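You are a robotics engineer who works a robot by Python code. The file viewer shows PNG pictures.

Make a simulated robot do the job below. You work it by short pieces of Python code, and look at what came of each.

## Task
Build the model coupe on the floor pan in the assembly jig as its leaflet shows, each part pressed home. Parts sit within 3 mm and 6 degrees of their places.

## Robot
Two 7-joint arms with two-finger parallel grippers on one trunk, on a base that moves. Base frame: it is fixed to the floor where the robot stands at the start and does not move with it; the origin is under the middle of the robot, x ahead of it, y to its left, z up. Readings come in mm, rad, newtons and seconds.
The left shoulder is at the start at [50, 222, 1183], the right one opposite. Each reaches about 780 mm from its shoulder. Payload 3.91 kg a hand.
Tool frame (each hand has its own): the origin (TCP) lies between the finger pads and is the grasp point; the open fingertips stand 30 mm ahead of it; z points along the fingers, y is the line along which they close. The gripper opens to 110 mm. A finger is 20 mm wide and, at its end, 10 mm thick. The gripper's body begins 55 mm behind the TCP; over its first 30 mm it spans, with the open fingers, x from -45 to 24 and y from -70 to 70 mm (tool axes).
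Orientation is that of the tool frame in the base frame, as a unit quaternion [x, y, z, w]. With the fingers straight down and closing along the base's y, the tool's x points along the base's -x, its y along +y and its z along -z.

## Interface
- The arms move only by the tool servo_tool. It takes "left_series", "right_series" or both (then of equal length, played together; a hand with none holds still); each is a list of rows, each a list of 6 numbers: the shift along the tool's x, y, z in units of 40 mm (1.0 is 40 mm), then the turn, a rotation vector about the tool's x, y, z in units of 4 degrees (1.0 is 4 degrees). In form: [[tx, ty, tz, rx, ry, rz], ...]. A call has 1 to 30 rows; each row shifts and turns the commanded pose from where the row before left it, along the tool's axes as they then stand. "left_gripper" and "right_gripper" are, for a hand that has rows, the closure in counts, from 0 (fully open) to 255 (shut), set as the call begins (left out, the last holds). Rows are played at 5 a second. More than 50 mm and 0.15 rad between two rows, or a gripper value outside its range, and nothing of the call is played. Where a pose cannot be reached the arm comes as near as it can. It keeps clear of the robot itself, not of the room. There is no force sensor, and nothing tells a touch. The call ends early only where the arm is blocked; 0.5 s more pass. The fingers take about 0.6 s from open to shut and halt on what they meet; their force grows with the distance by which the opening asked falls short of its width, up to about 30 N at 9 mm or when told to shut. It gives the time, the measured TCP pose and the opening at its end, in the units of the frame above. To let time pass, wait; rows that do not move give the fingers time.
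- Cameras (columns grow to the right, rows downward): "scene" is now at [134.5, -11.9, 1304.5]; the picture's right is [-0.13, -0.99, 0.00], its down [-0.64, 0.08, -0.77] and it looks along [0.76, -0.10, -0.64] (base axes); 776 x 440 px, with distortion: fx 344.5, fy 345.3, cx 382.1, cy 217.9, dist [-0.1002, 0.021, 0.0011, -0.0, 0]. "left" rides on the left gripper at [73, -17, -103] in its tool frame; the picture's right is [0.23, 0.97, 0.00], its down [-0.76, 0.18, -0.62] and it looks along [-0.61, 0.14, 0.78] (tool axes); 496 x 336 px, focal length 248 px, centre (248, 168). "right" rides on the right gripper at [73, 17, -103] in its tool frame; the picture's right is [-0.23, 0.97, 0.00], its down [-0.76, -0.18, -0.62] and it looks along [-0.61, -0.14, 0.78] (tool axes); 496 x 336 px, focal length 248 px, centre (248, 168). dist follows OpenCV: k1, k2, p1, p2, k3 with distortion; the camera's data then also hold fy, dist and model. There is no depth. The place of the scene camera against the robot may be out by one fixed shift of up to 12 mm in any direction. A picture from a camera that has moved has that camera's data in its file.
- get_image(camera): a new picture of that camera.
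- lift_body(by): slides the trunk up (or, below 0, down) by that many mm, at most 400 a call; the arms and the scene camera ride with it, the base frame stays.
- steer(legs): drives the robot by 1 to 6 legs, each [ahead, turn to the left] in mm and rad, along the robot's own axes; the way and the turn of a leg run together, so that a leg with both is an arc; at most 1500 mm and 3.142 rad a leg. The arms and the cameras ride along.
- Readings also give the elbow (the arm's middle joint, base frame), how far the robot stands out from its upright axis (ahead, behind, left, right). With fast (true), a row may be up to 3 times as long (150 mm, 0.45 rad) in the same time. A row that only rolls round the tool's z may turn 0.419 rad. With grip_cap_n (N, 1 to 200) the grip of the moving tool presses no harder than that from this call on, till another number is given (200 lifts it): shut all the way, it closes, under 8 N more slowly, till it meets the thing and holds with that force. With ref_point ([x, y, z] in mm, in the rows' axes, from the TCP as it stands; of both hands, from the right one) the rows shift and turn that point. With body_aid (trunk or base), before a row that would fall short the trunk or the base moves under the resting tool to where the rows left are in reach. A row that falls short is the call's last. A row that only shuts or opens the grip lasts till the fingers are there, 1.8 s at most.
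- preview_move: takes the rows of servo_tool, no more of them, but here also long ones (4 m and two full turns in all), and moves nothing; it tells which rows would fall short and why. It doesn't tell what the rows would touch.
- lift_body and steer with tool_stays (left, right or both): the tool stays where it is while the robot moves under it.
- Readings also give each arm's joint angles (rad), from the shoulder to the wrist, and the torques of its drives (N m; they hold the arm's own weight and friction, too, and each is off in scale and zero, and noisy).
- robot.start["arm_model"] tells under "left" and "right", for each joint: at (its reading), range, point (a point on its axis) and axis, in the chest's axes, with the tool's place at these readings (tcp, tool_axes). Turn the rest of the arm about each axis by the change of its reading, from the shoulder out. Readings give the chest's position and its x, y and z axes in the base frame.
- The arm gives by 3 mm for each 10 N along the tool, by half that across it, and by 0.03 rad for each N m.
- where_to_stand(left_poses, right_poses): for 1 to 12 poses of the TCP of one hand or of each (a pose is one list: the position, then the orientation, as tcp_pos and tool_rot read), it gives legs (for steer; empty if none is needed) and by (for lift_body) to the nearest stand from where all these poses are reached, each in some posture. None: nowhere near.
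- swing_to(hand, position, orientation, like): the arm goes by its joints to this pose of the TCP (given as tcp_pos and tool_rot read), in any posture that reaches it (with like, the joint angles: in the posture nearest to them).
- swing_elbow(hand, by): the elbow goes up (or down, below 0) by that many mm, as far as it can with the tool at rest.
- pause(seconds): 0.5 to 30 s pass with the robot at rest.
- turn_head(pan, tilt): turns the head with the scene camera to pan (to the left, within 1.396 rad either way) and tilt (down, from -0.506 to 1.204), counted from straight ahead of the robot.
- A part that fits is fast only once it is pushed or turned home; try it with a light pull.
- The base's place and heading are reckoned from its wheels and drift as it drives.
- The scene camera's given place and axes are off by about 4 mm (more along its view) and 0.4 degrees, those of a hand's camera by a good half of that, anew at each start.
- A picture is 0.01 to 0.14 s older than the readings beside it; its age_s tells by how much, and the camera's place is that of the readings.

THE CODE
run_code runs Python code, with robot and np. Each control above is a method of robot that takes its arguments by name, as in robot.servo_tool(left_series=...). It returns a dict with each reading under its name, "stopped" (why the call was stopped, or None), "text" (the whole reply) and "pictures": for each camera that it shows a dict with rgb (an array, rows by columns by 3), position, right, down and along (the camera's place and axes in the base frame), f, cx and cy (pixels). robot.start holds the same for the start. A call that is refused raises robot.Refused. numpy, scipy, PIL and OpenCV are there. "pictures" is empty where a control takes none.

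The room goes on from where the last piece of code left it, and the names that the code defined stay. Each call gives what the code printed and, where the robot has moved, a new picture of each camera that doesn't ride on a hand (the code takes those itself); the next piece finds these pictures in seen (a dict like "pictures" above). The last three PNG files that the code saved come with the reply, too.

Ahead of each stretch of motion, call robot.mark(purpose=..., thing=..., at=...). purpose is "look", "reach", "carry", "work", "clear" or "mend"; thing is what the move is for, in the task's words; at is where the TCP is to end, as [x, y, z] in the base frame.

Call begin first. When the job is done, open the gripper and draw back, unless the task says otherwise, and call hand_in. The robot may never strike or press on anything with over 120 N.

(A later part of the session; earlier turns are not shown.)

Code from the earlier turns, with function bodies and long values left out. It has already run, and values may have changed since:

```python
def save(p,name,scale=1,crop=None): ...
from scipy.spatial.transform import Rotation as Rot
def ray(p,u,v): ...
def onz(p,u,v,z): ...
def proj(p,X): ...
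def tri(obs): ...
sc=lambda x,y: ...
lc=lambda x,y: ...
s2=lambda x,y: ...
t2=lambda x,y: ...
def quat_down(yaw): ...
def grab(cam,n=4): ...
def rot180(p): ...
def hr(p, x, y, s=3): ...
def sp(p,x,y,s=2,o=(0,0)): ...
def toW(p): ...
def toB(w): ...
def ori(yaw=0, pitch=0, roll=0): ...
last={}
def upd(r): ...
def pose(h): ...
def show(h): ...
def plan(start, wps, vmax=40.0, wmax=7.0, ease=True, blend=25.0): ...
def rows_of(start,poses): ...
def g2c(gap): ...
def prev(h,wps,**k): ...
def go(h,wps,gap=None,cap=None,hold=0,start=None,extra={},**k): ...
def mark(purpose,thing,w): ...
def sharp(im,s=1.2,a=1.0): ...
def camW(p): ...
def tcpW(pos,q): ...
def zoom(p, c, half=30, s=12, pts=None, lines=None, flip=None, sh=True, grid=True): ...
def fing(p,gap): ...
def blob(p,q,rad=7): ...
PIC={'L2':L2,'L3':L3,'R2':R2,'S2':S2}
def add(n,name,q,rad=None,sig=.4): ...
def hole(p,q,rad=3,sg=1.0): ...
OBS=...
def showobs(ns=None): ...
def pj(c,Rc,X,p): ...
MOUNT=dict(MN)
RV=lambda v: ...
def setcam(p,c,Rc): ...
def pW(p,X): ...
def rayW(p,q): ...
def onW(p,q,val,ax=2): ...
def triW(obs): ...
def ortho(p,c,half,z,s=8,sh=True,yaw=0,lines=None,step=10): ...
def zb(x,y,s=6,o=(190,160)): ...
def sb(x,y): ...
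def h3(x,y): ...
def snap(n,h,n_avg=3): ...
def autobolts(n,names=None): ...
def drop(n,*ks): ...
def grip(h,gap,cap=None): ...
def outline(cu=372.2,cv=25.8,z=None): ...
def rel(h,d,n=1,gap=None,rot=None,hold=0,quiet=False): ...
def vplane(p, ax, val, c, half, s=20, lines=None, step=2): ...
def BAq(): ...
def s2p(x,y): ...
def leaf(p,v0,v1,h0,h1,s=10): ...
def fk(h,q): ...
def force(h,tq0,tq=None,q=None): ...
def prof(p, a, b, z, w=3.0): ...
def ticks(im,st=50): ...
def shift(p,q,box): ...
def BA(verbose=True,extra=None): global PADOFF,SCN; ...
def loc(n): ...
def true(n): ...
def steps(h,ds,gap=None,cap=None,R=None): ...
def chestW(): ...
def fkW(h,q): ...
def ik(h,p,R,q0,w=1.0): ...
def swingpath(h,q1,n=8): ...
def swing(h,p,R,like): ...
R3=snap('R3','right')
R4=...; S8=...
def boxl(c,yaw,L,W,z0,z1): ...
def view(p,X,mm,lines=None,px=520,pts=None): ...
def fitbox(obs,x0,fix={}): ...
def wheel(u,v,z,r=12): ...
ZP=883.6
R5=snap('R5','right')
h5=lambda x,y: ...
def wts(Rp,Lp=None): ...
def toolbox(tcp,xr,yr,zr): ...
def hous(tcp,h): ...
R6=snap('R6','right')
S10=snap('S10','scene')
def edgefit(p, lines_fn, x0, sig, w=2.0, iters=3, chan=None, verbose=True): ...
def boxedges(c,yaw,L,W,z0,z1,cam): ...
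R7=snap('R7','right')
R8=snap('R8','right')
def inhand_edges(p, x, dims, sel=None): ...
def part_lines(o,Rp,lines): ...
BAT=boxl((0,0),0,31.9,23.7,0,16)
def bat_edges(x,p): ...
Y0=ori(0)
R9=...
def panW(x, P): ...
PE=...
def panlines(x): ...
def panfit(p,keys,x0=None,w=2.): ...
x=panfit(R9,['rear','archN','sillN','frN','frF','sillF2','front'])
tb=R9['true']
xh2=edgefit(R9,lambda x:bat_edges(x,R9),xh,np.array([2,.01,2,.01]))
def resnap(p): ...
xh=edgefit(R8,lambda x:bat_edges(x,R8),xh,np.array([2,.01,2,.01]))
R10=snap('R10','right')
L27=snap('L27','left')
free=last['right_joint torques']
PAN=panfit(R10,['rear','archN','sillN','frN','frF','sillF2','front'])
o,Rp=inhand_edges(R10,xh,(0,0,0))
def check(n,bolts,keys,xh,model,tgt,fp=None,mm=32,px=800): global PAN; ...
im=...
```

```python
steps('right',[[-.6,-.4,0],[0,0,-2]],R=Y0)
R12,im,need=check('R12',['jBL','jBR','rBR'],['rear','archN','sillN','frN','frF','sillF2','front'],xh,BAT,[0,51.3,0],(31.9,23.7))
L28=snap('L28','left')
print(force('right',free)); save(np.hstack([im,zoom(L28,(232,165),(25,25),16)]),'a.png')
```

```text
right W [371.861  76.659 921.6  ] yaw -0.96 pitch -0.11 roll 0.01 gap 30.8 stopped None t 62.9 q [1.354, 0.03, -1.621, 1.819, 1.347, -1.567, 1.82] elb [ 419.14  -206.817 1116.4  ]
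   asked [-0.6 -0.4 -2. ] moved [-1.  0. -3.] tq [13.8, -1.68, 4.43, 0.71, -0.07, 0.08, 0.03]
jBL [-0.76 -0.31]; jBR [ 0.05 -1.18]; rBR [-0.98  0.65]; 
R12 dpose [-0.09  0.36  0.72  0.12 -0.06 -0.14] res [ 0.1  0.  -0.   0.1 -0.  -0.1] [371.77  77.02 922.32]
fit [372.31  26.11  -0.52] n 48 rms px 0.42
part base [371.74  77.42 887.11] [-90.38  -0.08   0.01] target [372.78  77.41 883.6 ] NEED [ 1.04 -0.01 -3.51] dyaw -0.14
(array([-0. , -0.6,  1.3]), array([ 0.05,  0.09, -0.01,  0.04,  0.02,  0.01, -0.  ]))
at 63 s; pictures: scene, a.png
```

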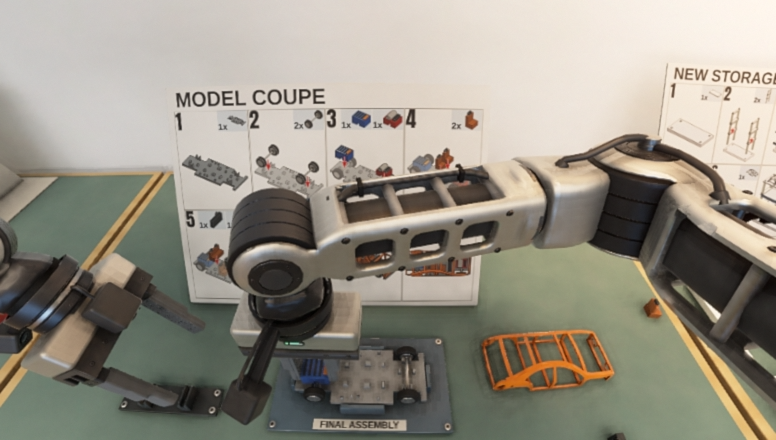

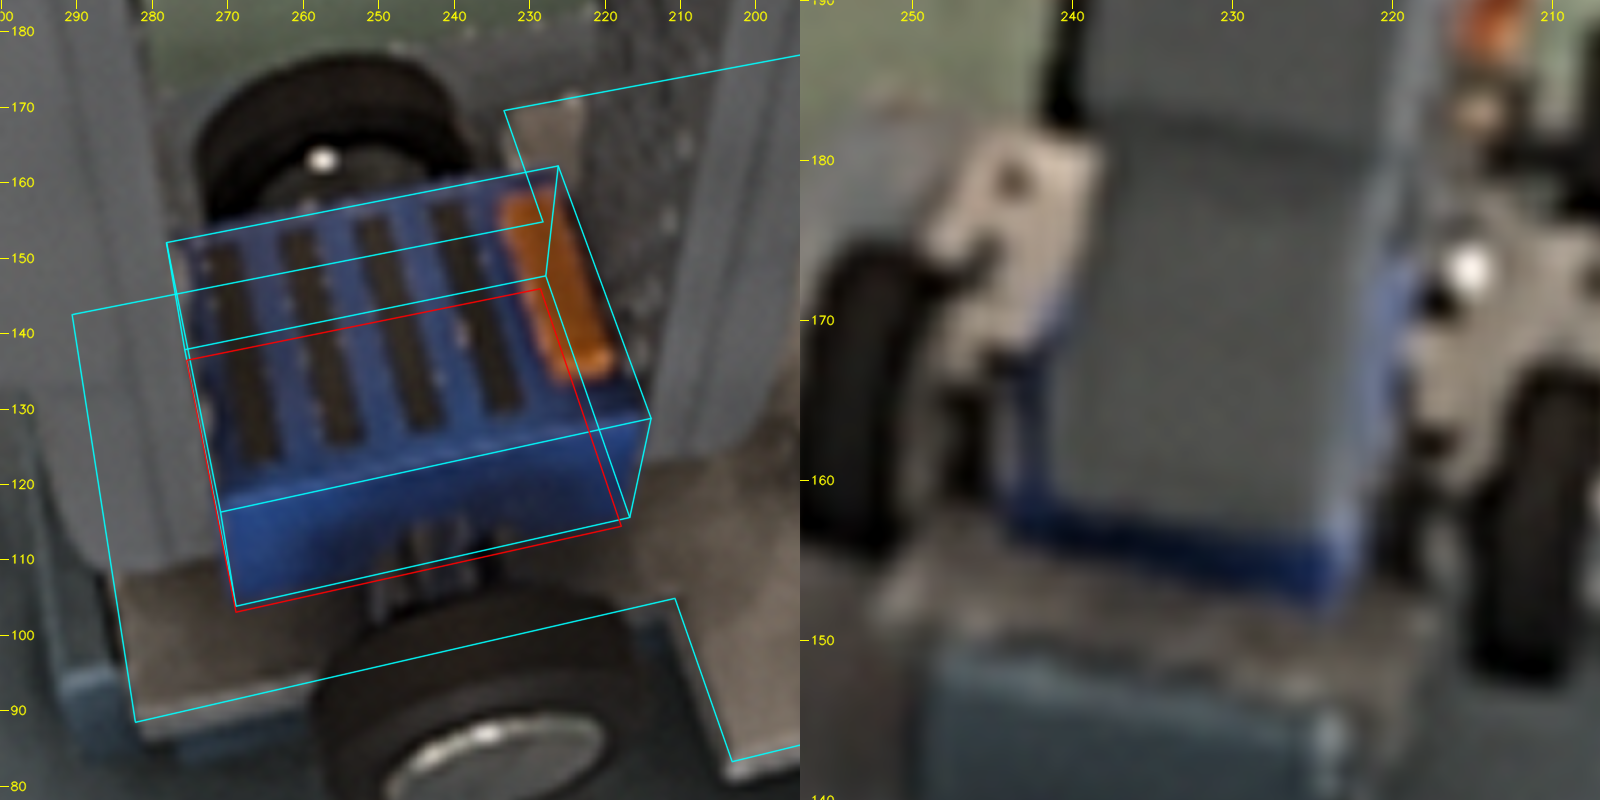

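```python
def locL(n,ref='L23'):
    p=PIC[n]; r0=PIC[ref]
    for k,q in dict(jBL=(620,598),jFL=(913,660),rBR=(790,785),rFR=(870,802),jBR=(737,458),jFR=(909,488)).items():
        q=h3(*q); b=(int(q[0])-6,int(q[1])-6,int(q[0])+7,int(q[1])+7); s=shift(r0,p,b)
        if np.abs(s).max()<6: add(n,k,q+s,sig=.5)
    loc(n); drop(n,'jBL','jFL','rBR','rFR','jBR','jFR')
locL('L28')
o,Rp=inhand_edges(R12,xh,(0,0,0))
save(view(L28,(372.5,90,888),26,part_lines(o,Rp,BAT)+[panlines(PAN)],px=900),'a.png')
```

```text
L28 dpose [-1.51 -1.1   0.72 -0.16 -0.28 -0.22] res [-0.4  0.1 -0.1  0.3 -0.   0.1  0.1 -0.3  0.3  0.2  0.2 -0. ] [365.4  235.52 946.22]
at 63 s; pictures: a.png
```

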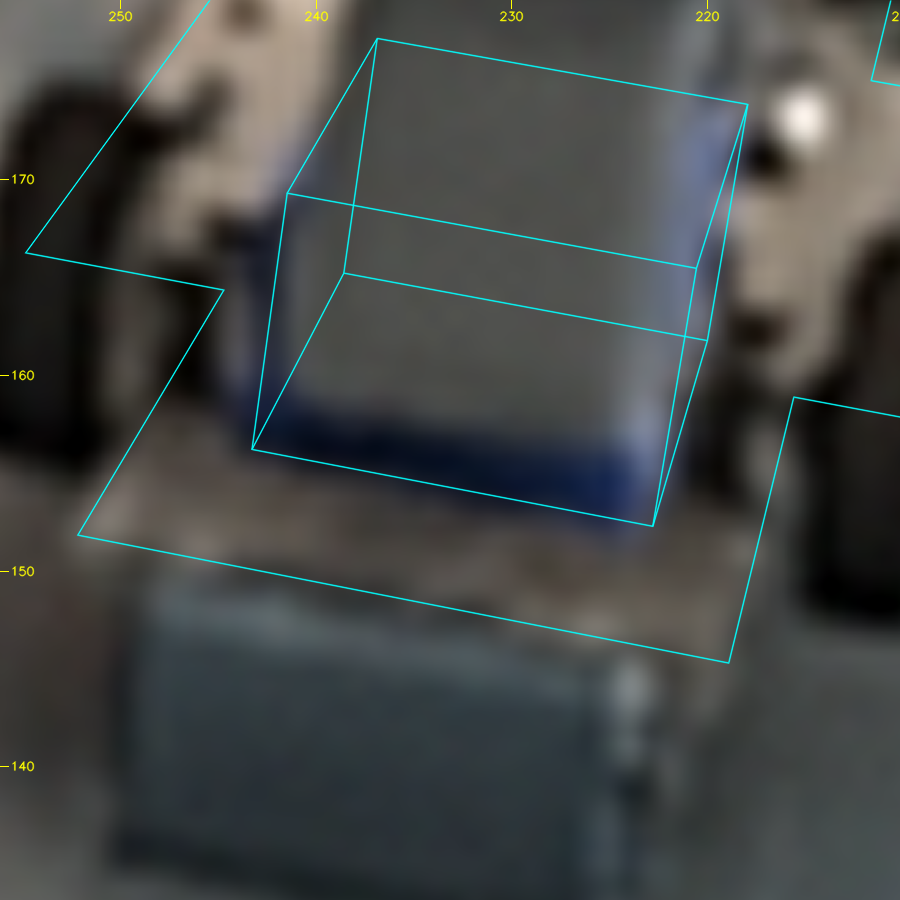

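```python
mark("work","battery",(372.3,77,918.5))
steps('right',[[0.1,0,-2],[0,0,-2],[0,0,-1.5]],R=Y0); print(force('right',free))
R13,im,need=check('R13',['jBL','jBR','rBR'],['rear','archN','sillN','frN','frF','sillF2','front'],xh,BAT,[0,51.3,0],(31.9,23.7))
L29=snap('L29','left')
steps('right',[[0,0,-3],[0,0,-3],[0,0,0]],R=Y0); print(force('right',free))
R14,im2,need=check('R14',['jBL','jBR','rBR'],['rear','archN','sillN','frN','frF','sillF2','front'],xh,BAT,[0,51.3,0],(31.9,23.7))
L30=snap('L30','left')
save(np.hstack([im,im2]),'a.png'); save(np.hstack([zoom(p,(232,160),(20,20),13) for p in (L28,L29,L30)]),'b.png')
```

```text
right W [372.123  76.907 920.2  ] yaw -0.96 pitch -0.00 roll 0.00 gap 30.8 stopped None t 63.7 q [1.351, 0.028, -1.623, 1.813, 1.344, -1.566, 1.817] elb [ 421.23 -212.52 1116.4 ]
   asked [ 0.1  0.  -5.5] moved [ 0.3  0.2 -1.4] tq [10.31, -1.33, 2.24, 0.49, -0.26, 0.31, 0.05]
(array([ 0.3, -1.8, 11.1]), array([-0.93,  0.26,  0.47,  0.36, -0.18, -0.02,  0.02]))
jBL [-0.5  -0.21]; jBR [-0.03 -0.93]; rBR [-0.77  0.63]; 
R13 dpose [-0.09  0.21  0.56  0.08 -0.04 -0.13] res [ 0.   0.  -0.   0.1 -0.  -0.1] [372.04  77.12 920.76]
fit [372.43  26.4   -0.47] n 48 rms px 0.43
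part base [372.04  77.53 885.56] [-90.36  -0.06   0.06] target [372.85  77.7  883.6 ] NEED [ 0.81  0.17 -1.96] dyaw -0.11
right W [372.025  76.929 920.1  ] yaw -0.96 pitch 0.11 roll -0.01 gap 30.8 stopped None t 64.4 q [1.349, 0.026, -1.625, 1.812, 1.34, -1.566, 1.817] elb [ 419.977 -206.289 1112.4  ]
   asked [ 0  0 -6] moved [-0.1  0.  -0.1] tq [5.75, -1.02, -0.55, -1.03, -0.31, 0.74, -0.06]
(array([ 0.2, -4.1, 24.9]), array([-2.12,  0.32,  1.25, -0.23, -0.11, -0.06, -0.09]))
jBL [-0.68 -0.21]; jBR [ 0.02 -0.76]; rBR [-1.1   0.56]; 
R14 dpose [-0.13  0.35  0.58  0.07 -0.04 -0.08] res [ 0.1  0.  -0.   0.1 -0.  -0. ] [371.89  77.28 920.68]
fit [372.4   26.49  -0.5 ] n 48 rms px 0.44
part base [372.01  77.66 885.48] [-90.37  -0.11   0.24] target [372.85  77.79 883.6 ] NEED [ 0.84  0.12 -1.88] dyaw -0.14
at 64 s; pictures: scene, a.png, b.png
```

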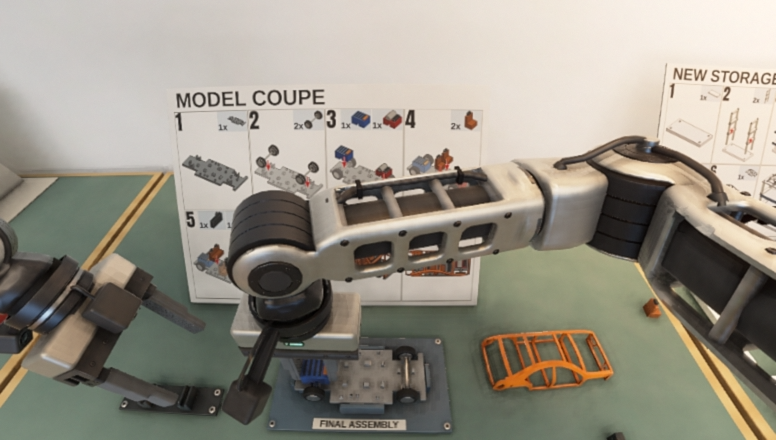

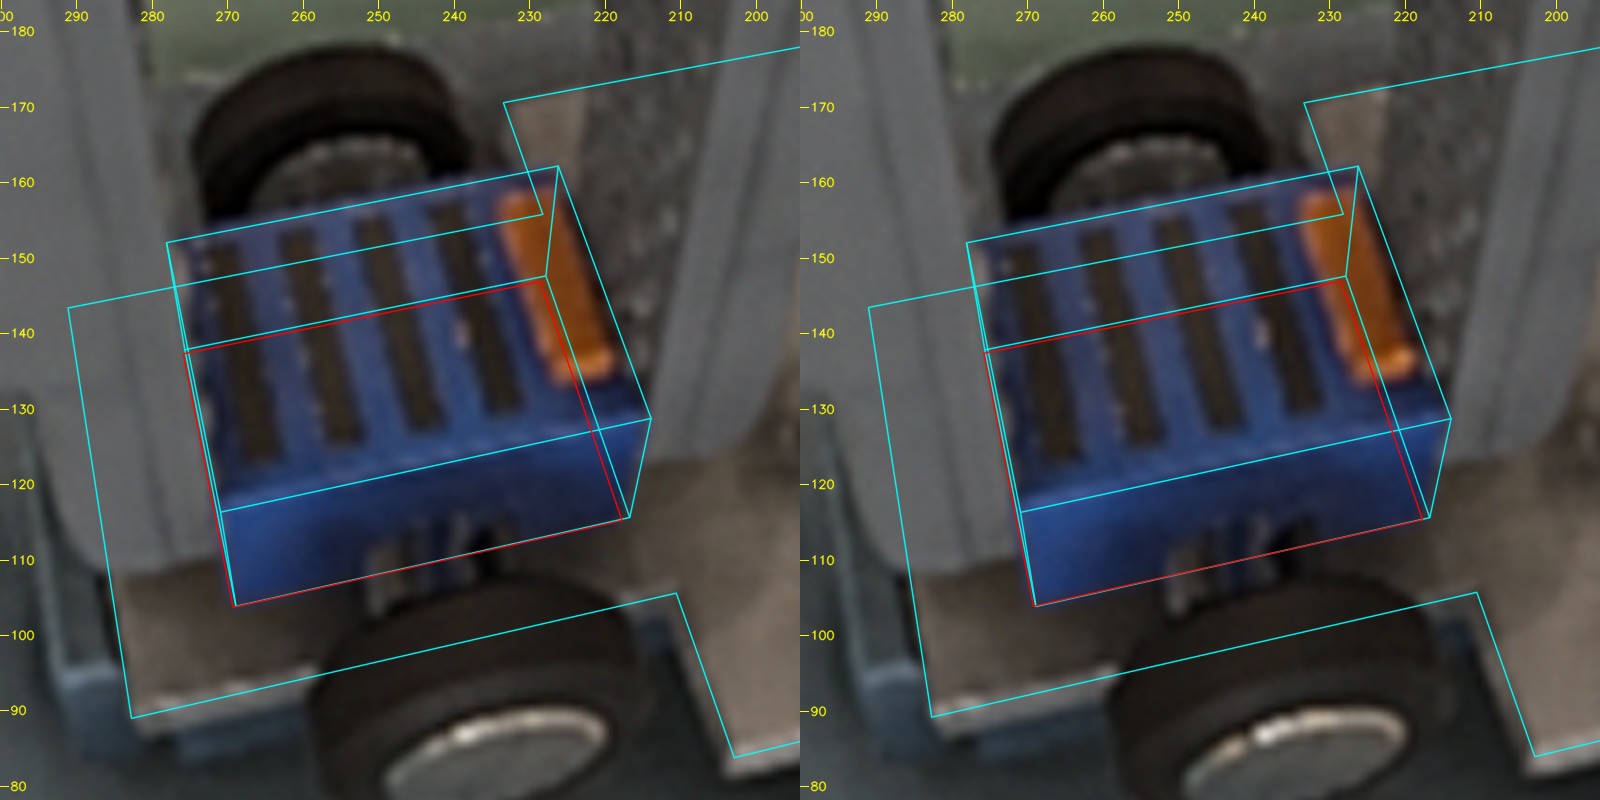

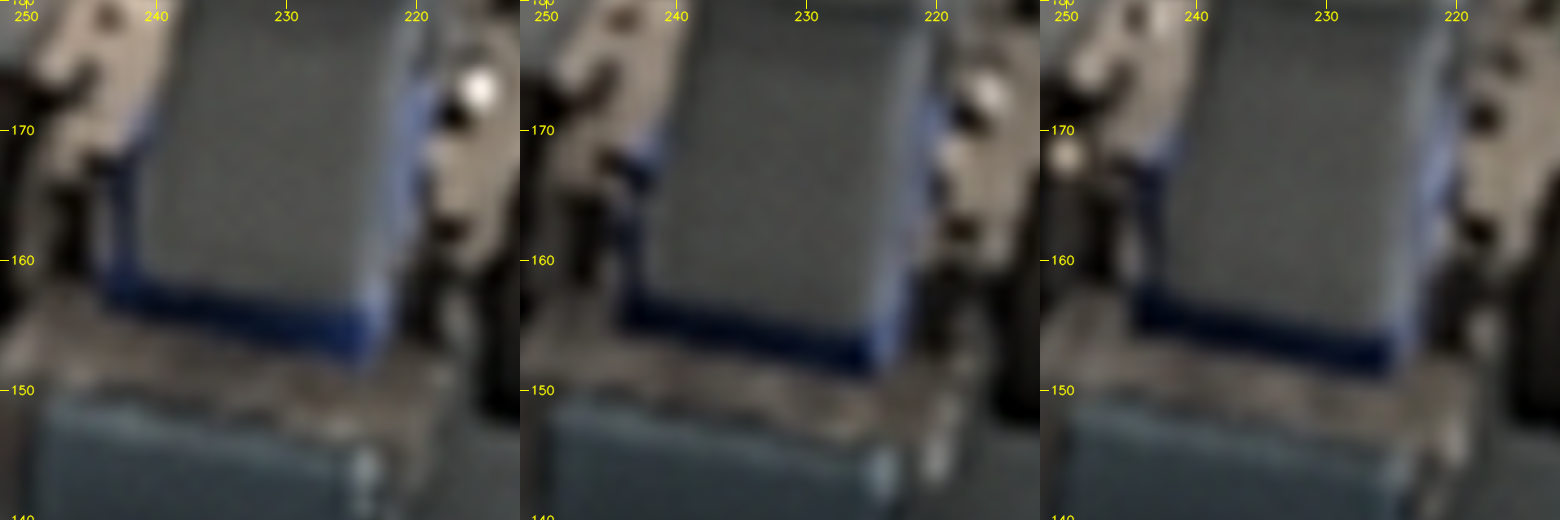

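```python
steps('right',[[0,0,4.5],[0,0,4.5],[0,0,3]],R=Y0); print(force('right',free))
R15,im,need=check('R15',['jBL','jBR','rBR'],['rear','archN','sillN','frN','frF','sillF2','front'],xh,BAT,[0,51.3,0],(31.9,23.7))
L31=snap('L31','left')
for nm,b in dict(rearwheel=(215,55,262,92),panrear=(262,78,290,104),panmid=(150,75,200,125),battery=(225,125,270,150),label=(90,20,220,55),frontwheel=(55,90,105,130)).items(): print(nm,shift(R14,R15,b))
save(np.hstack([zoom(p,(235,115),(60,60),6.5) for p in (R14,R15)]),'a.png'); save(np.hstack([zoom(p,(232,160),(30,24),13) for p in (L30,L31)]),'b.png')
```

```text
right W [371.547  76.628 922.3  ] yaw -0.96 pitch -0.10 roll 0.13 gap 30.8 stopped None t 65.4 q [1.351, 0.03, -1.618, 1.819, 1.346, -1.571, 1.819] elb [ 420.74  -207.897 1116.6  ]
   asked [ 0.  0. 12.] moved [-0.5 -0.3  2.2] tq [14.76, -0.59, 4.73, 1.29, -0.03, 0.06, 0.02]
(array([-0.4, -0.1, -0.5]), array([ 0.46,  1.03, -0.16,  0.63,  0.12,  0.11, -0.01]))
jBL [-0.76 -0.49]; jBR [-0.68 -1.2 ]; rBR [-0.43 -0.24]; 
R15 dpose [ 0.46  0.41  0.3   0.11 -0.05 -0.14] res [ 0.1  0.  -0.   0.1 -0.  -0. ] [372.01  77.04 922.6 ]
fit [372.71  25.21  -0.5 ] n 48 rms px 0.71
part base [371.97  77.5  887.4 ] [-90.37   0.02  -0.01] target [373.15  76.51 883.6 ] NEED [ 1.18 -0.99 -3.8 ] dyaw -0.13
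rearwheel [ 0.08 -0.22]
panrear [-0.09 -0.27]
panmid [ 0.31 -0.5 ]
battery [ 0.03 -0.07]
label [ 0.8  -0.43]
frontwheel [ 0.29 -0.25]
at 65 s; pictures: scene, a.png, b.png
```

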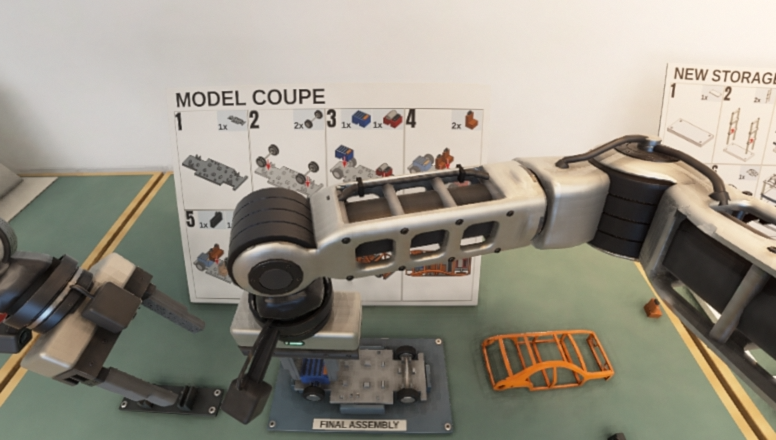

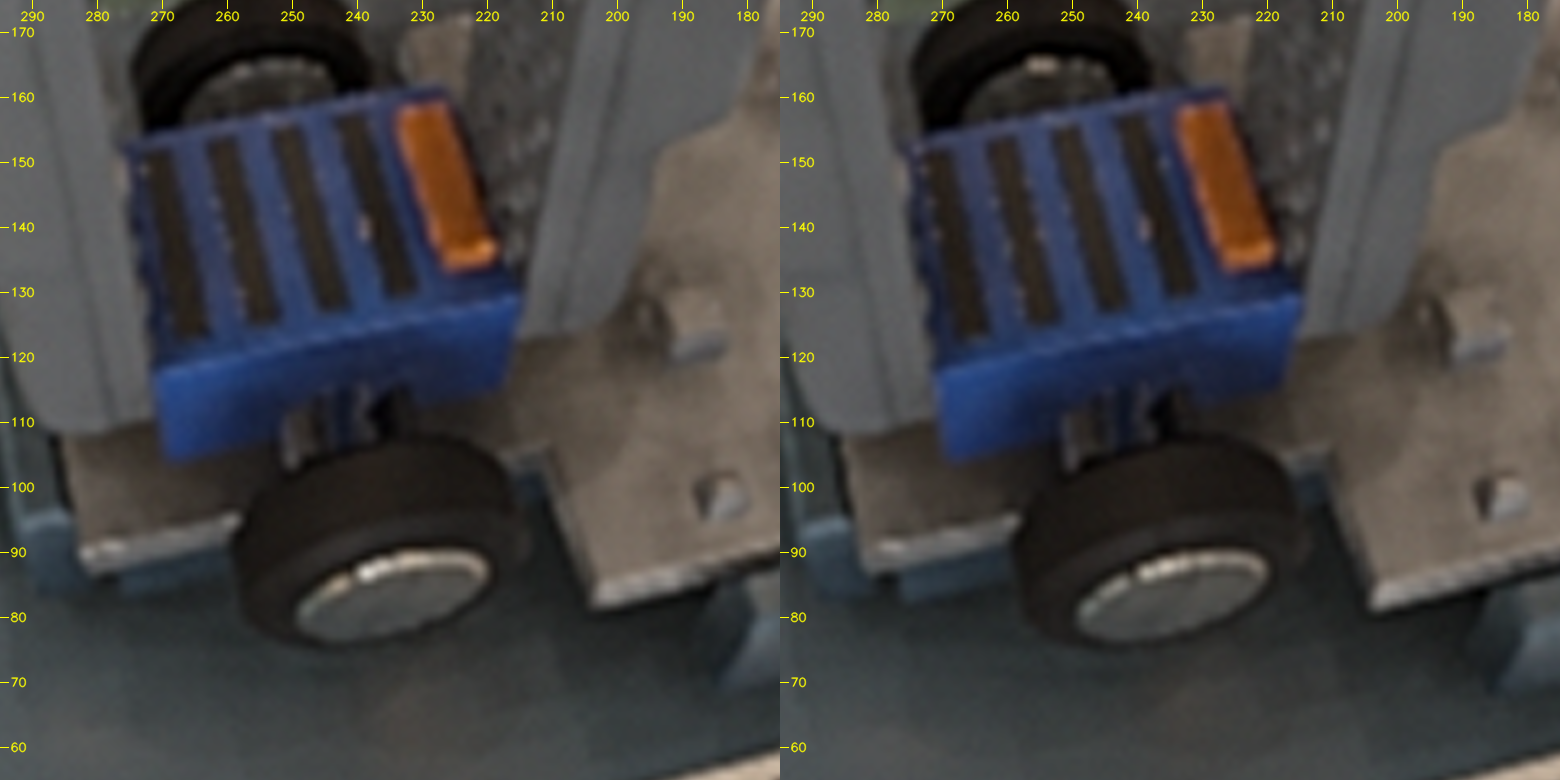

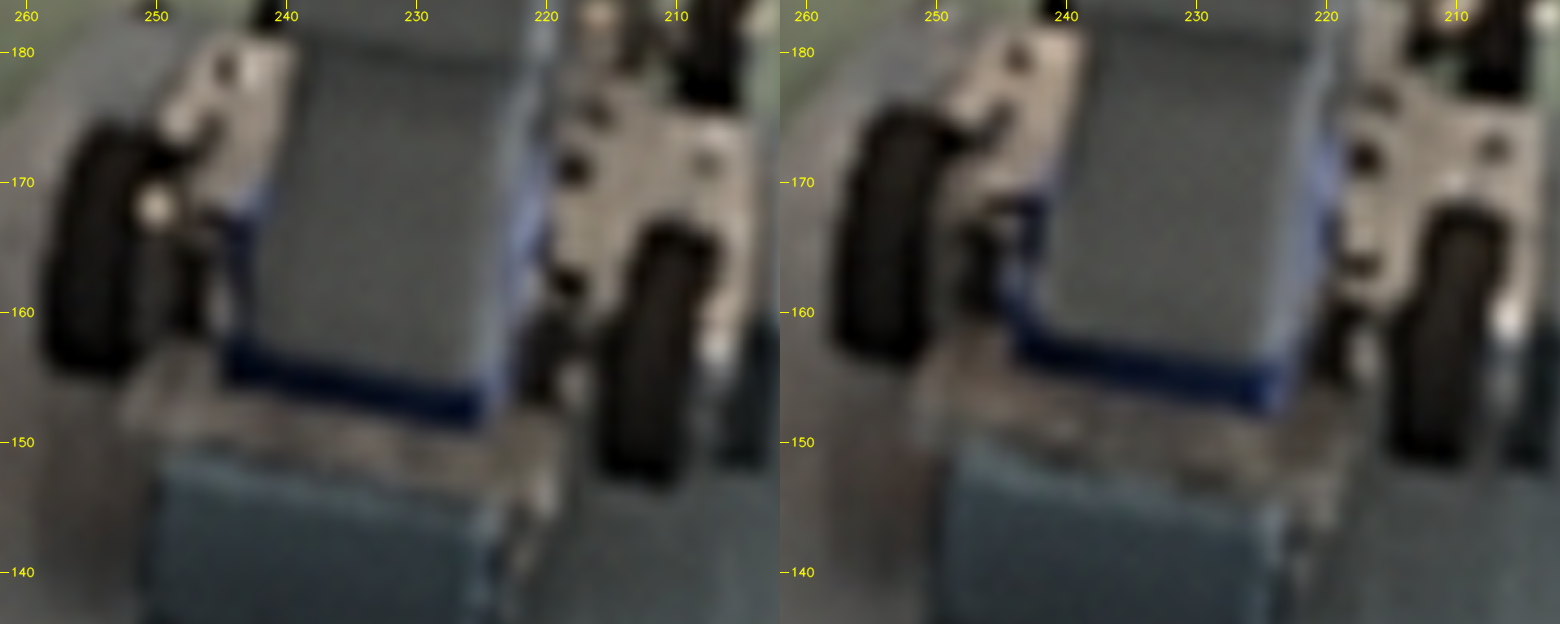

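```python
steps('right',[[0,0,-2],[0,0,-1.5]],R=Y0)
mark("clear","battery",(372,70,960))
grip('right',46)
OBS[:]=[(a,b,c,.2) for a,b,c,d in OBS if a not in('R11','R12','R13','R15','L23','L28')]
for n in ('R10','R14'): PIC[n]['tcp']=(PIC[n]['tcp'][0]-[0,0,.55],PIC[n]['tcp'][1]*RV([-.1,.05,.13]))
BA()
for p in (R4,R5,R6,R7): resnap(p)
X=(612,-280,872)
save(np.vstack([np.hstack([view(p,X,26) for p in (R3,R4,R6)]),np.hstack([view(p,X,26) for p in (S8,S10,R7)])]),'a.png')
```

```text
right W [373.076  76.588 919.6  ] yaw -0.96 pitch -0.00 roll 0.00 gap 30.8 stopped None t 65.9 q [1.349, 0.028, -1.621, 1.815, 1.342, -1.567, 1.817] elb [ 419.5   -208.846 1113.6  ]
   asked [ 0.   0.  -3.5] moved [ 1.5 -0.  -2.7] tq [12.47, 0.14, 3.7, -0.02, -0.26, 0.2, -0.04]
right W [373.183  76.154 917.6  ] yaw -0.96 pitch -0.11 roll 0.01 gap 46.2 stopped None t 66.5 q [1.346, 0.028, -1.625, 1.813, 1.339, -1.566, 1.815] elb [ 418.158 -210.695 1111.2  ]
cost 124.1 mountL [ 0.28  0.27 -0.27  0.11  0.46  0.09] mountR [ 0.11  0.09  0.42  0.57  0.05 -0.07] pad 0.83 scene [ 0.08  0.08 -0.32 -0.48  0.25  0.11]
   L18 dpose [ 0.08  0.51 -0.11 -0.04  0.32  0.07]
   L2 dpose [-0.01 -0.06  0.03  0.24  0.02  0.1 ]
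   L3 dpose [ 0.02  0.12  0.26  0.   -0.06 -0.04]
   L4 dpose [ 0.1  -0.01  0.09 -0.09 -0.13 -0.02]
   L7 dpose [-0.06 -0.14  0.09  0.03 -0.04  0.04]
   R10 dpose [ 0.02  0.06  0.02  0.04 -0.04 -0.13]
   R14 dpose [ 0.01  0.07  0.02  0.04 -0.04 -0.13]
   R2 dpose [ 0.05 -0.04 -0.    0.05 -0.06  0.13]
   R3 dpose [ 0.04  0.   -0.01  0.06 -0.03  0.11]
   R9 dpose [-0.08  0.02 -0.2  -0.06  0.04  0.03]
   S10 dpose [ 0.02  0.03 -0.14 -0.15  0.1  -0.  ]
   S2 dpose [ 0.04  0.04 -0.11 -0.13  0.07  0.04]
   S5 dpose [ 0.02  0.01 -0.07 -0.11  0.04  0.05]
  big L18 {'rBL': (0.3, -0.8), 'rFL': (0.0, -1.0), 'rBR': (0.0, 0.1), 'rFR': (-0.2, 0.2)}
  big L2 {'jBL': (-0.0, 0.1), 'jBR': (-0.6, -0.1), 'rBL': (-0.1, -0.1), 'rFL': (0.1, -0.0), 'rBR': (0.2, 0.0), 'rFR': (0.1, 0.1)}
  big L3 {'jBL': (-0.1, -0.1), 'jBR': (-1.5, 0.4), 'jFL': (0.3, 0.3), 'rBR': (0.2, -0.1), 'rFR': (0.1, -0.0)}
  big S10 {'jBL': (-0.2, 0.1), 'jFL': (0.1, -0.1), 'jFR': (-0.5, -0.0), 'jBR': (-0.7, 0.2), 'rBR': (0.1, 0.0), 'rFR': (0.3, -0.1), 'rFL': (0.4, 0.0)}
  big S2 {'jFL': (-0.1, -0.1), 'jFR': (-0.3, -0.1), 'jBR': (-0.5, 0.3), 'jBL': (-0.0, 0.1), 'rBL': (0.2, 0.3), 'rFL': (0.4, -0.1), 'rBR': (-0.0, -0.1), 'rFR': (0.1, -0.1)}
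  big S5 {'jBL': (0.0, -0.0), 'jFL': (0.1, -0.0), 'jBR': (-0.5, 0.2), 'jFR': (-0.2, -0.0), 'rBR': (0.1, 0.1), 'rFR': (0.3, -0.1)}
{'jBL': [424.4, 124.91, 867.68], 'jBR': [424.02, -73.75, 867.66], 'jFL': [320.36, 125.33, 867.62], 'jFR': [319.81, -74.01, 867.77], 'rBL': [353.09, 313.34, 867.77], 'rBR': [352.44, 200.42, 867.78], 'rFL': [332.78, 313.06, 867.76], 'rFR': [332.5, 200.5, 867.73]}
at 67 s; pictures: scene, a.png
```

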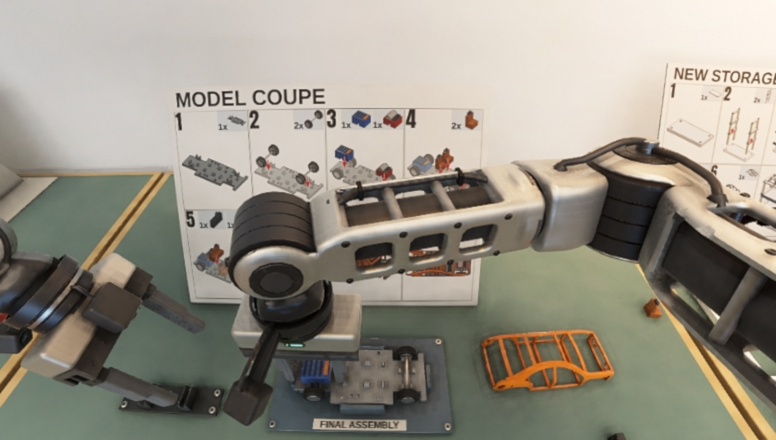

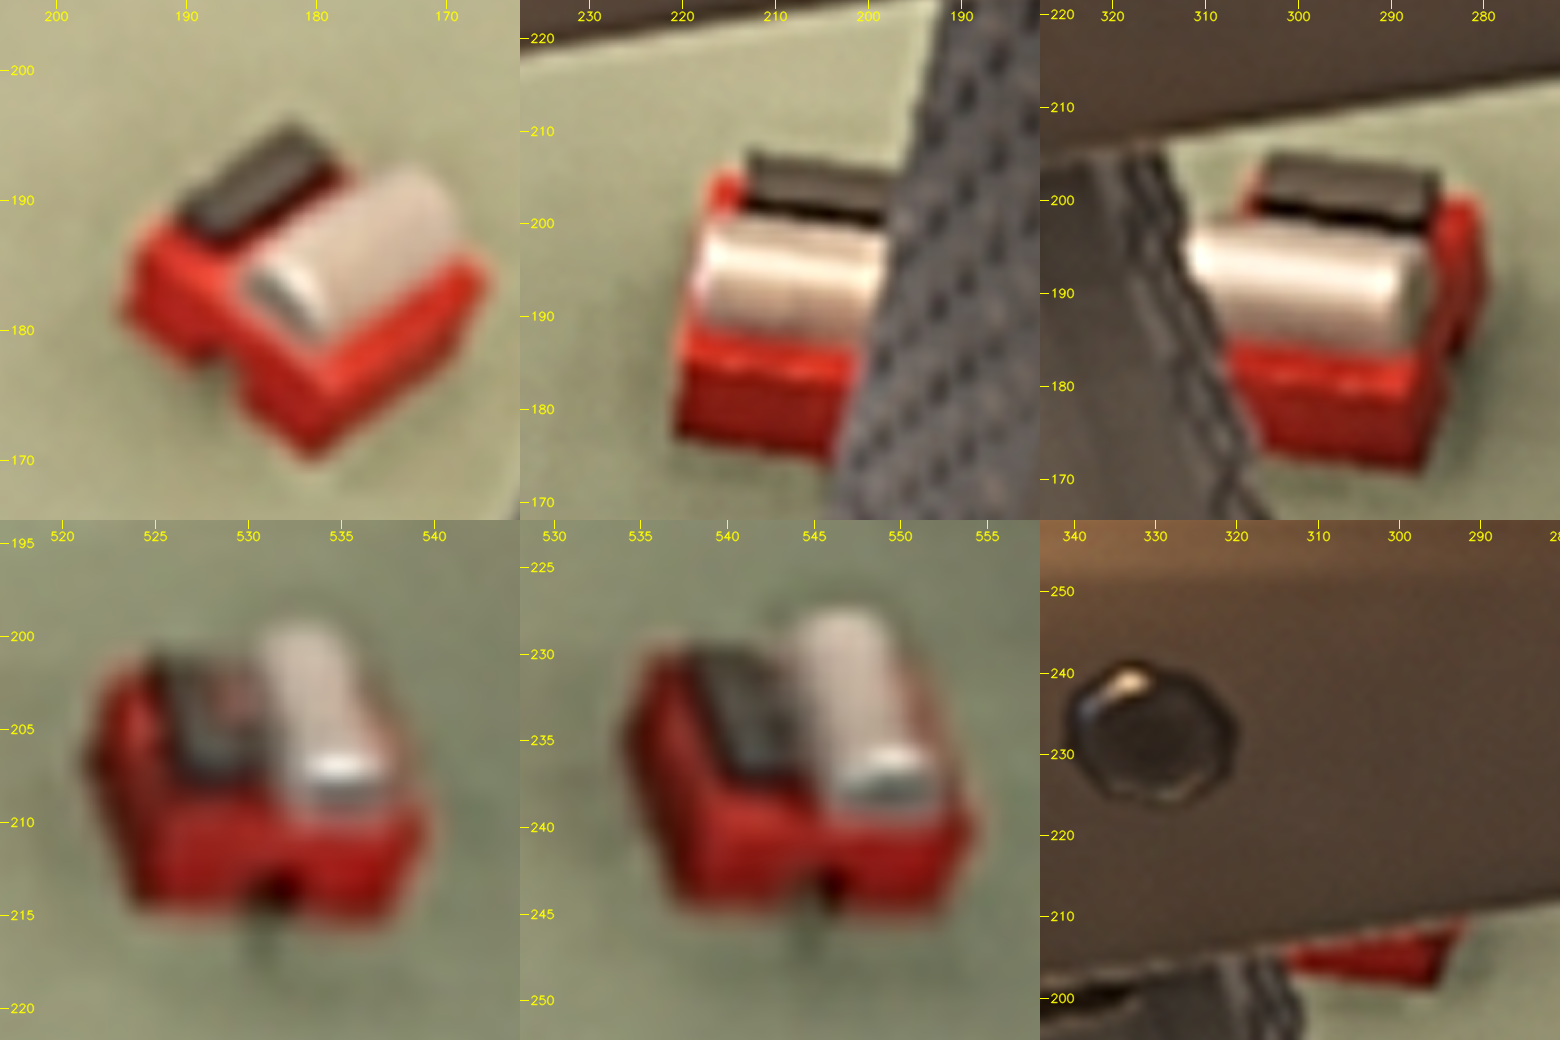

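```python
import scipy.optimize as so
def least_squares(f,x0,**k):
    if k.get('max_nfev')==15: return so.least_squares(f,x0,method='lm')
    return so.least_squares(f,x0,**k)
BA()
for p in (R4,R5,R6,R7): resnap(p)
# part x = front (black side); 
oa=(R3,1,[((1,1,1),(193.3,188)),((-1,1,1),(178.8,175.2)),((-1,-1,1),(166.5,184.3)),((1,1,0),(195.3,181)),((-1,1,0),(180.5,169.6))])
ob=(R4,1,[((1,1,1),(216.7,205.6)),((-1,1,1),(220.3,185.3)),((-1,1,0),(221.2,176.8))])
oc=(R6,1,[((1,-1,1),(280.8,200.3)),((-1,-1,1),(286.7,179.7)),((-1,-1,0),(286.5,170.5))])
od=(S10,.7,[((1,1,0),(537,244.7)),((-1,1,0),(552.3,245)),((-1,1,1),(554.7,239.8)),((1,-1,0),(533.7,235.2))])
de=fitbox([oa,ob,oc,od],[612,-280,90,26,24,862,873])
```

```text
cost 12.3 mountL [ 1.28  1.7  -1.49  0.11  0.05 -0.02] mountR [ 1.25  0.91  0.95  0.19 -0.01 -0.05] pad 2.01 scene [-1.89 -0.66 -3.95 -0.21  0.18  0.25]
   L18 dpose [-0.1   0.74 -0.23  0.    0.06  0.05]
   L2 dpose [-0.12  0.07 -0.01  0.01  0.01  0.02]
   L3 dpose [ 0.38  0.32 -0.01  0.01  0.02 -0.05]
   L4 dpose [ 0.07 -0.17  0.45 -0.02 -0.05 -0.01]
   L7 dpose [-0.53 -0.89  0.    0.02 -0.02 -0.01]
   R10 dpose [ 0.12 -0.06  0.04  0.04 -0.02 -0.06]
   R14 dpose [ 0.13 -0.06  0.05  0.03 -0.02 -0.05]
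   R2 dpose [ 0.01  0.06  0.02 -0.01 -0.   -0.  ]
   R3 dpose [ 0.13  0.07  0.02 -0.   -0.01  0.02]
   R9 dpose [-0.07 -0.06 -0.32 -0.05  0.06  0.09]
   S10 dpose [-0.53 -0.24 -0.22  0.    0.02  0.02]
   S2 dpose [ 0.43  0.13  0.19 -0.07  0.02  0.01]
   S5 dpose [-0.02  0.07 -0.22  0.02  0.01  0.03]
{'jBL': [424.15, 124.92, 868.22], 'jBR': [423.53, -73.46, 868.24], 'jFL': [320.05, 125.28, 868.21], 'jFR': [319.42, -73.2, 868.2], 'rBL': [353.19, 313.36, 868.24], 'rBR': [352.34, 200.2, 868.23], 'rFL': [332.9, 313.02, 868.2], 'rFR': [332.38, 200.33, 868.22]}
{'u': 615.6, 'v': -282.95, 'yaw': 87.12, 'L': 26.53, 'W': 24.06, 'z0': 861.01, 'z1': 873.52} res [ 0.6 -1.  -0.4  0.2  0.1  0.1  0.1 -0.2 -0.1 -0.3 -0.1  0.1 -0.4  0.5 -0.2  0.1 -0.5  0.1  1.1 -0.2 -0.5  0.   0.2 -0.2 -0.1 -0.1 -0.1  0.1  0.
 -0.5]
at 67 s; pictures: none, as the robot has not moved
```

```python
ZP=884.1; ZT=861.7
p,R=pose('right')
r=go('right',[((p[0],p[1],950),Y0)],vmax=25)
R16=snap('R16','right'); L32=snap('L32','left')
mark("reach","engine",(615.6,-283,897))
Ye=ori(177.1)
wp=[((380,20,975),ori(25)),((410,-130,985),ori(80)),((520,-255,980),ori(135)),((615.6,-283,950),ori(172)),((615.6,-283,932),Ye)]
pv=prev('right',wp,wmax=8.3); print(pv)
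if 'every row' in pv:
    r=go('right',wp,wmax=8.3)
    R17=snap('R17','right'); S12=snap('S12','scene'); L33=snap('L33','left')
    save(rot180(R17),'a.png',2)
    save(np.hstack([zoom(L33,(232,162),(28,24),14),zoom(S12,(320,375),(35,30),11.2)]),'b.png')
```

```text
right W [373.032  76.393 951.8  ] yaw 0.19 pitch 0.25 roll 0.20 gap 46.2 stopped None t 67.6 q [1.396, 0.028, -1.576, 1.84, 1.393, -1.606, 1.815] elb [ 421.709 -212.218 1132.8  ]
   err [-0.151  0.239  1.8  ] [ 0.202 -0.253  0.194] rows 3 tq [13.63, -0.38, 4.7, 0.57, 0.09, 0.05, 0.01]
every row is in reach
right W [ 614.442 -282.482  931.5  ] yaw 177.09 pitch 0.11 roll -0.01 gap 46.2 stopped None t 72.6 q [1.421, 0.756, -1.541, 1.274, 1.489, -1.471, -2.562] elb [ 359.346 -411.255 1152.4  ]
   err [-1.158  0.518 -0.5  ] [ 0.016  0.114 -0.007] rows 23 tq [18.16, 1.02, 4.28, -0.14, 0.0, -0.06, 0.01]
at 73 s; pictures: scene, a.png, b.png
```

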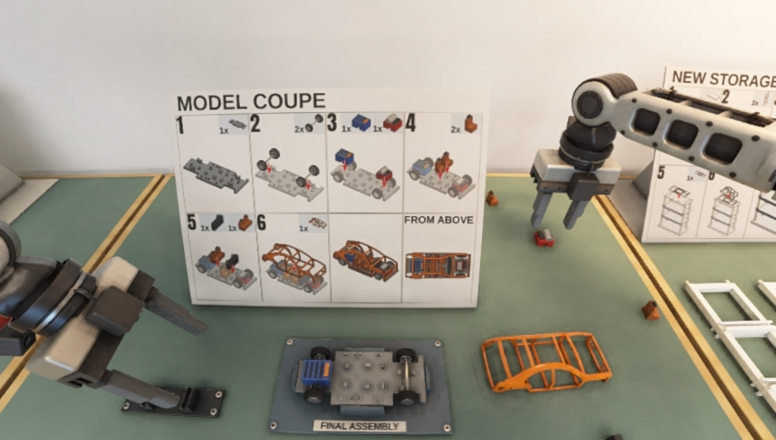

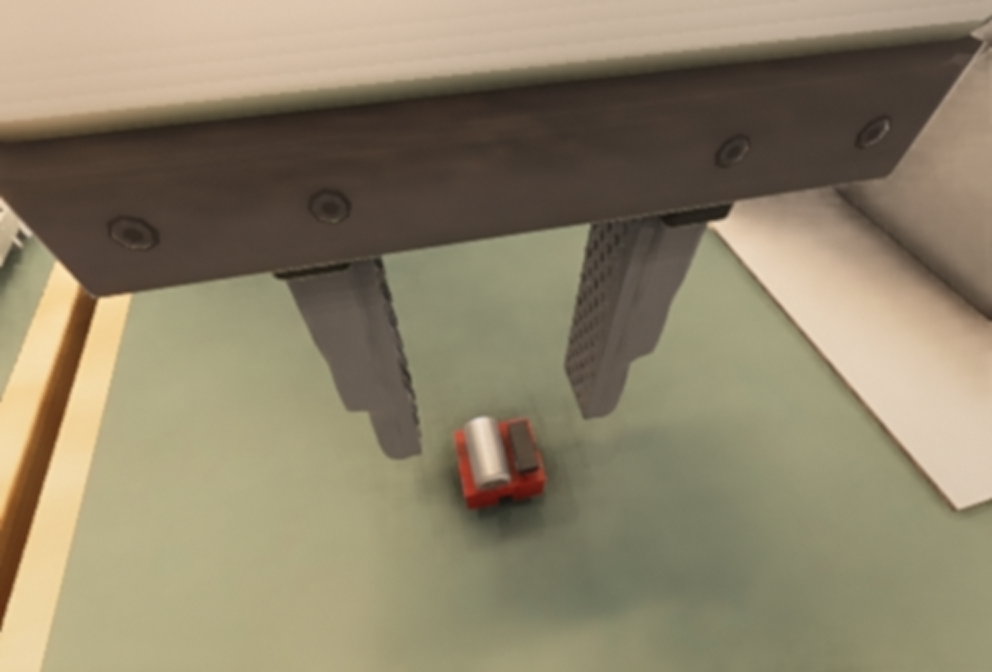

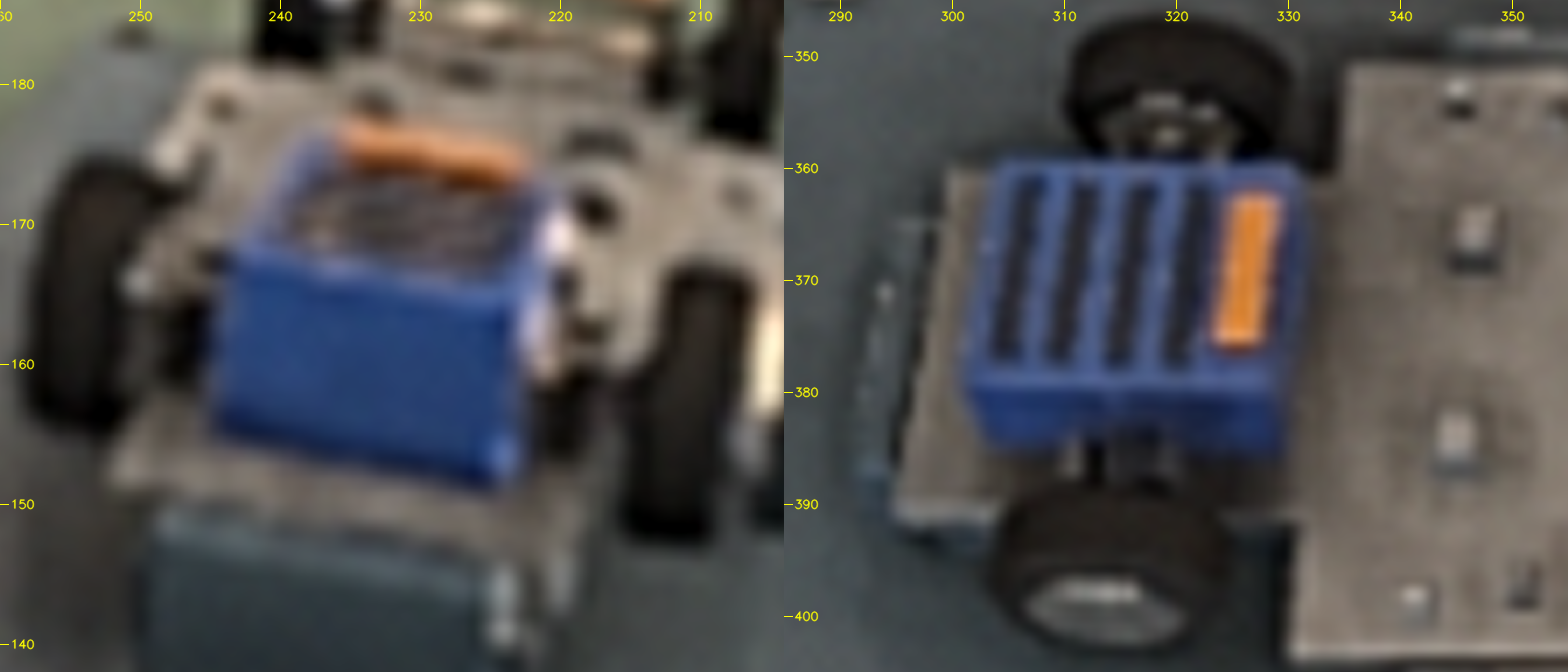

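```python
locL('L33'); autobolts('S12',['jBL','jFL','jFR','jBR','rBR','rFR']); loc('S12')
PAN=panfit(S12,['rear','archN','archF','sillN','sillF','frN','frF','front'])
bl=boxl(panW(PAN,[0,51.3,0]),-90+PAN[2],31.9,23.7,ZP,ZP+16)+[panlines(PAN)]
a=view(L33,(372.5,80,890),28,bl,px=750); b=view(S12,(372.5,75,890),32,bl,px=750)
el=boxl((de['u'],de['v']),de['yaw'],26.5,24,ZT,ZT+12.2)
save(np.vstack([np.hstack([a,b]),np.hstack([view(R17,(615,-283,870),24,None,px=750),view(R17,(615,-283,870),24,el,px=750)])]),'a.png')
```

```text
L33 dpose [-2.3  -1.11  1.2  -0.03 -0.31 -0.22] res [-0.2 -0.  -0.2  0.3 -0.   0.2  0.  -0.4  0.3  0.1  0.1  0.1] [365.45 234.7  946.3 ]
jBL [-0.15 -0.38]; jFL [-0.28 -0.45]; jFR [-0.17 -0.55]; jBR [-0.29 -0.47]; rBR [-0.23 -0.33]; rFR [-0.34 -0.33]; 
S12 dpose [-0.41 -0.11 -0.43  0.    0.04  0.03] res [-0.1  0.   0.   0.  -0.   0.   0.1 -0.  -0.  -0.   0.1 -0. ] 
fit [372.33  26.22  -0.34] n 35 rms px 0.37
at 73 s; pictures: a.png
```

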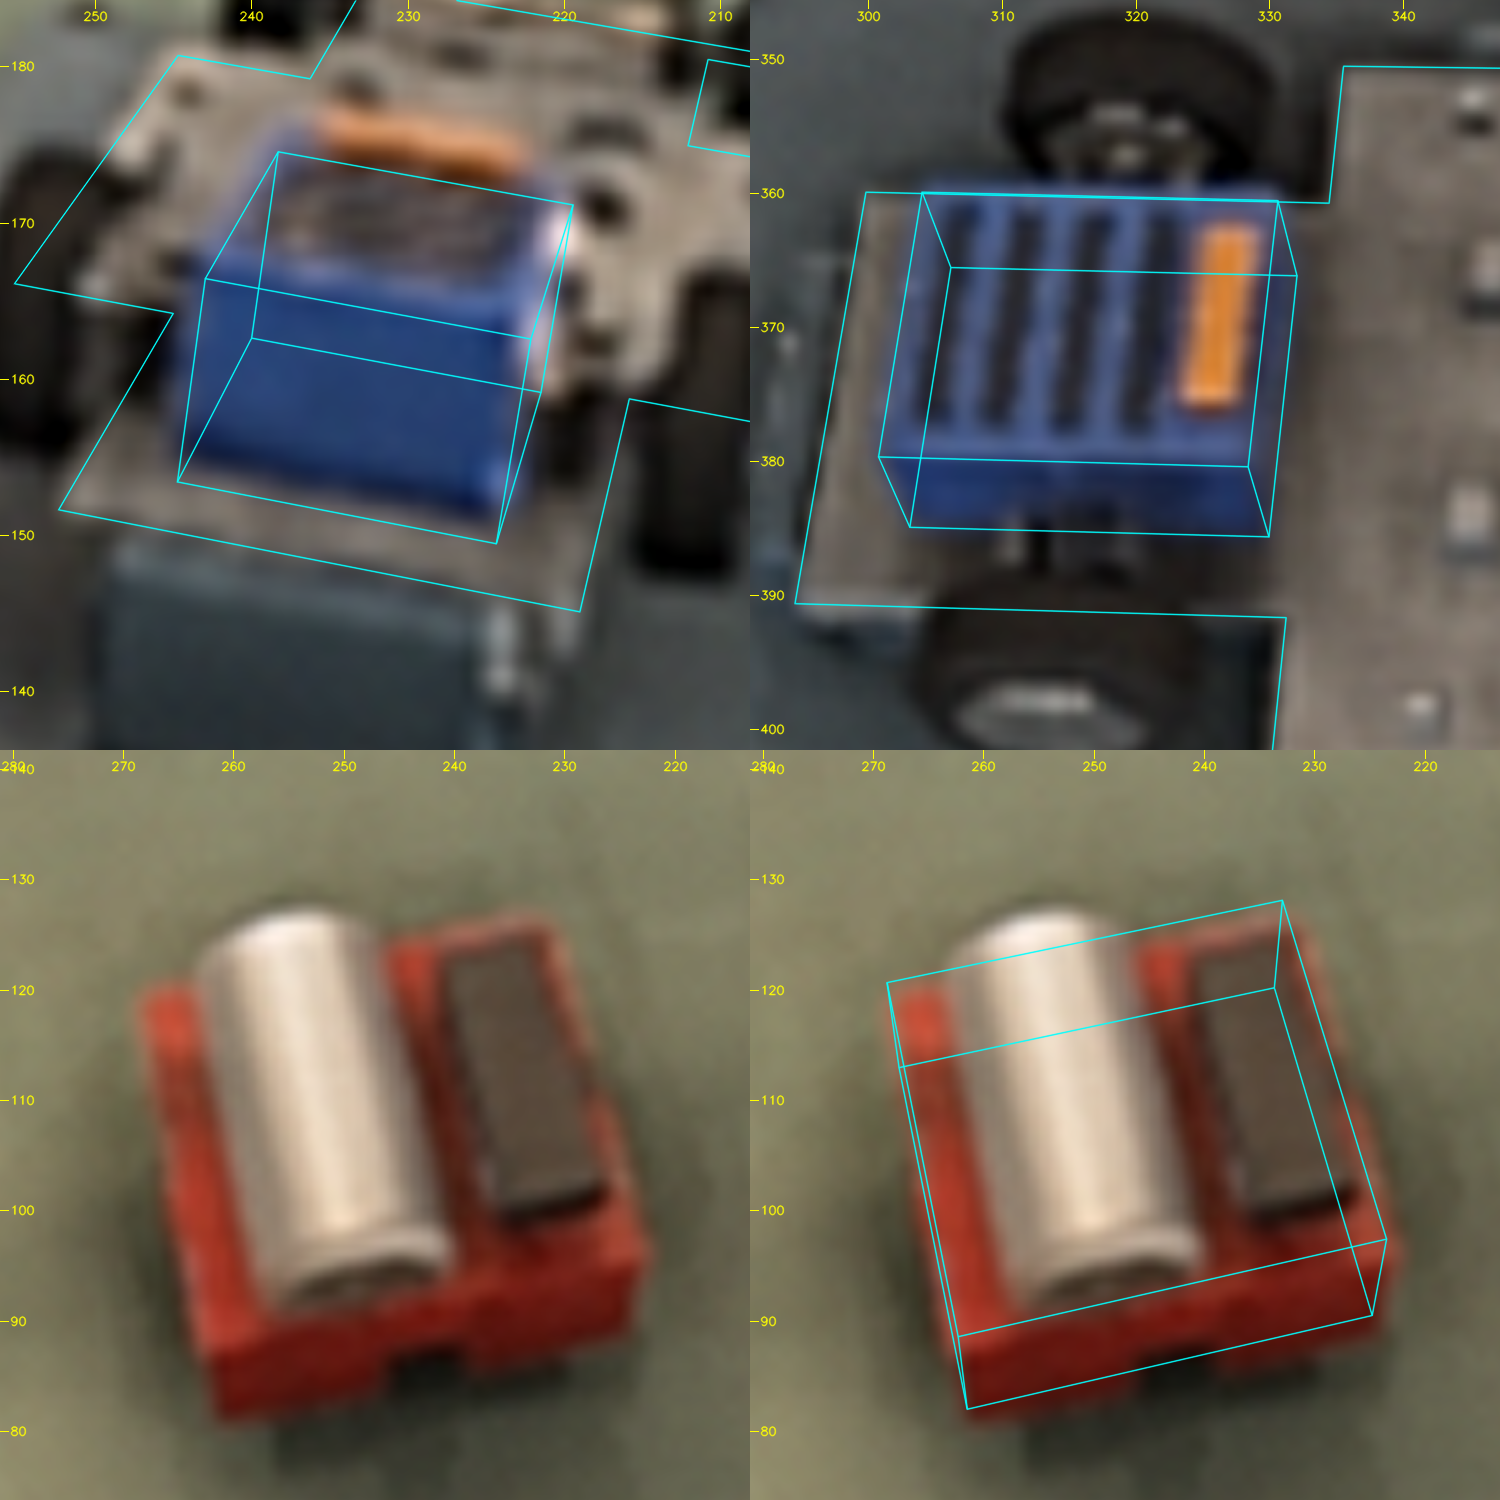

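```python
def eng_e(c,yaw,z0,L=26.5,W=24,H=12.2):
    R=Rot.from_euler('z',yaw,degrees=True); P=lambda a,b,z:np.array([c[0],c[1],z0])+R.apply([a*L/2,b*W/2,z])
    return [(P(-1,1,H),P(-1,-1,H)),(P(1,1,H),P(1,-1,H)),(P(-1,-1,0),P(-.25,-1,0)),(P(1,-1,0),P(.25,-1,0)),(P(1,1,H),P(.2,1,H))]
x=edgefit(R17,lambda x:eng_e(x[:2],x[2],ZT,x[3]),[615.6,-283,87.1,26.5],np.array([3,3,3,.5]))
Ye=ori(x[2]+90)
r=go('right',[((x[0],x[1],915),Ye),((x[0],x[1],ZT+36.2),Ye)],vmax=14,start=R17['tcp'])
R18=snap('R18','right')
x2=edgefit(R18,lambda x:eng_e(x[:2],x[2],ZT,x[3]),x,np.array([3,3,3,.5]),w=3)
save(view(R18,(x[0],x[1],870),32,boxl(x2[:2],x2[2],x2[3],24,ZT,ZT+12.2),px=800),'a.png')
```

```text
fit [ 616.88 -283.24   85.58   26.96] n 16 rms px 0.56
right W [ 616.69  -284.325  900.1  ] yaw 175.83 pitch -0.11 roll 0.01 gap 46.2 stopped None t 73.8 q [1.358, 0.735, -1.546, 1.23, 1.461, -1.407, -2.555] elb [ 362.716 -404.534 1135.9  ]
   err [-0.185 -1.09   2.2  ] [-0.017 -0.113  0.248] rows 4 tq [17.77, 2.62, 4.1, 0.57, -0.1, 0.05, 0.07]
fit [ 616.08 -283.62   86.29   27.94] n 16 rms px 0.59
at 74 s; pictures: scene, a.png
```

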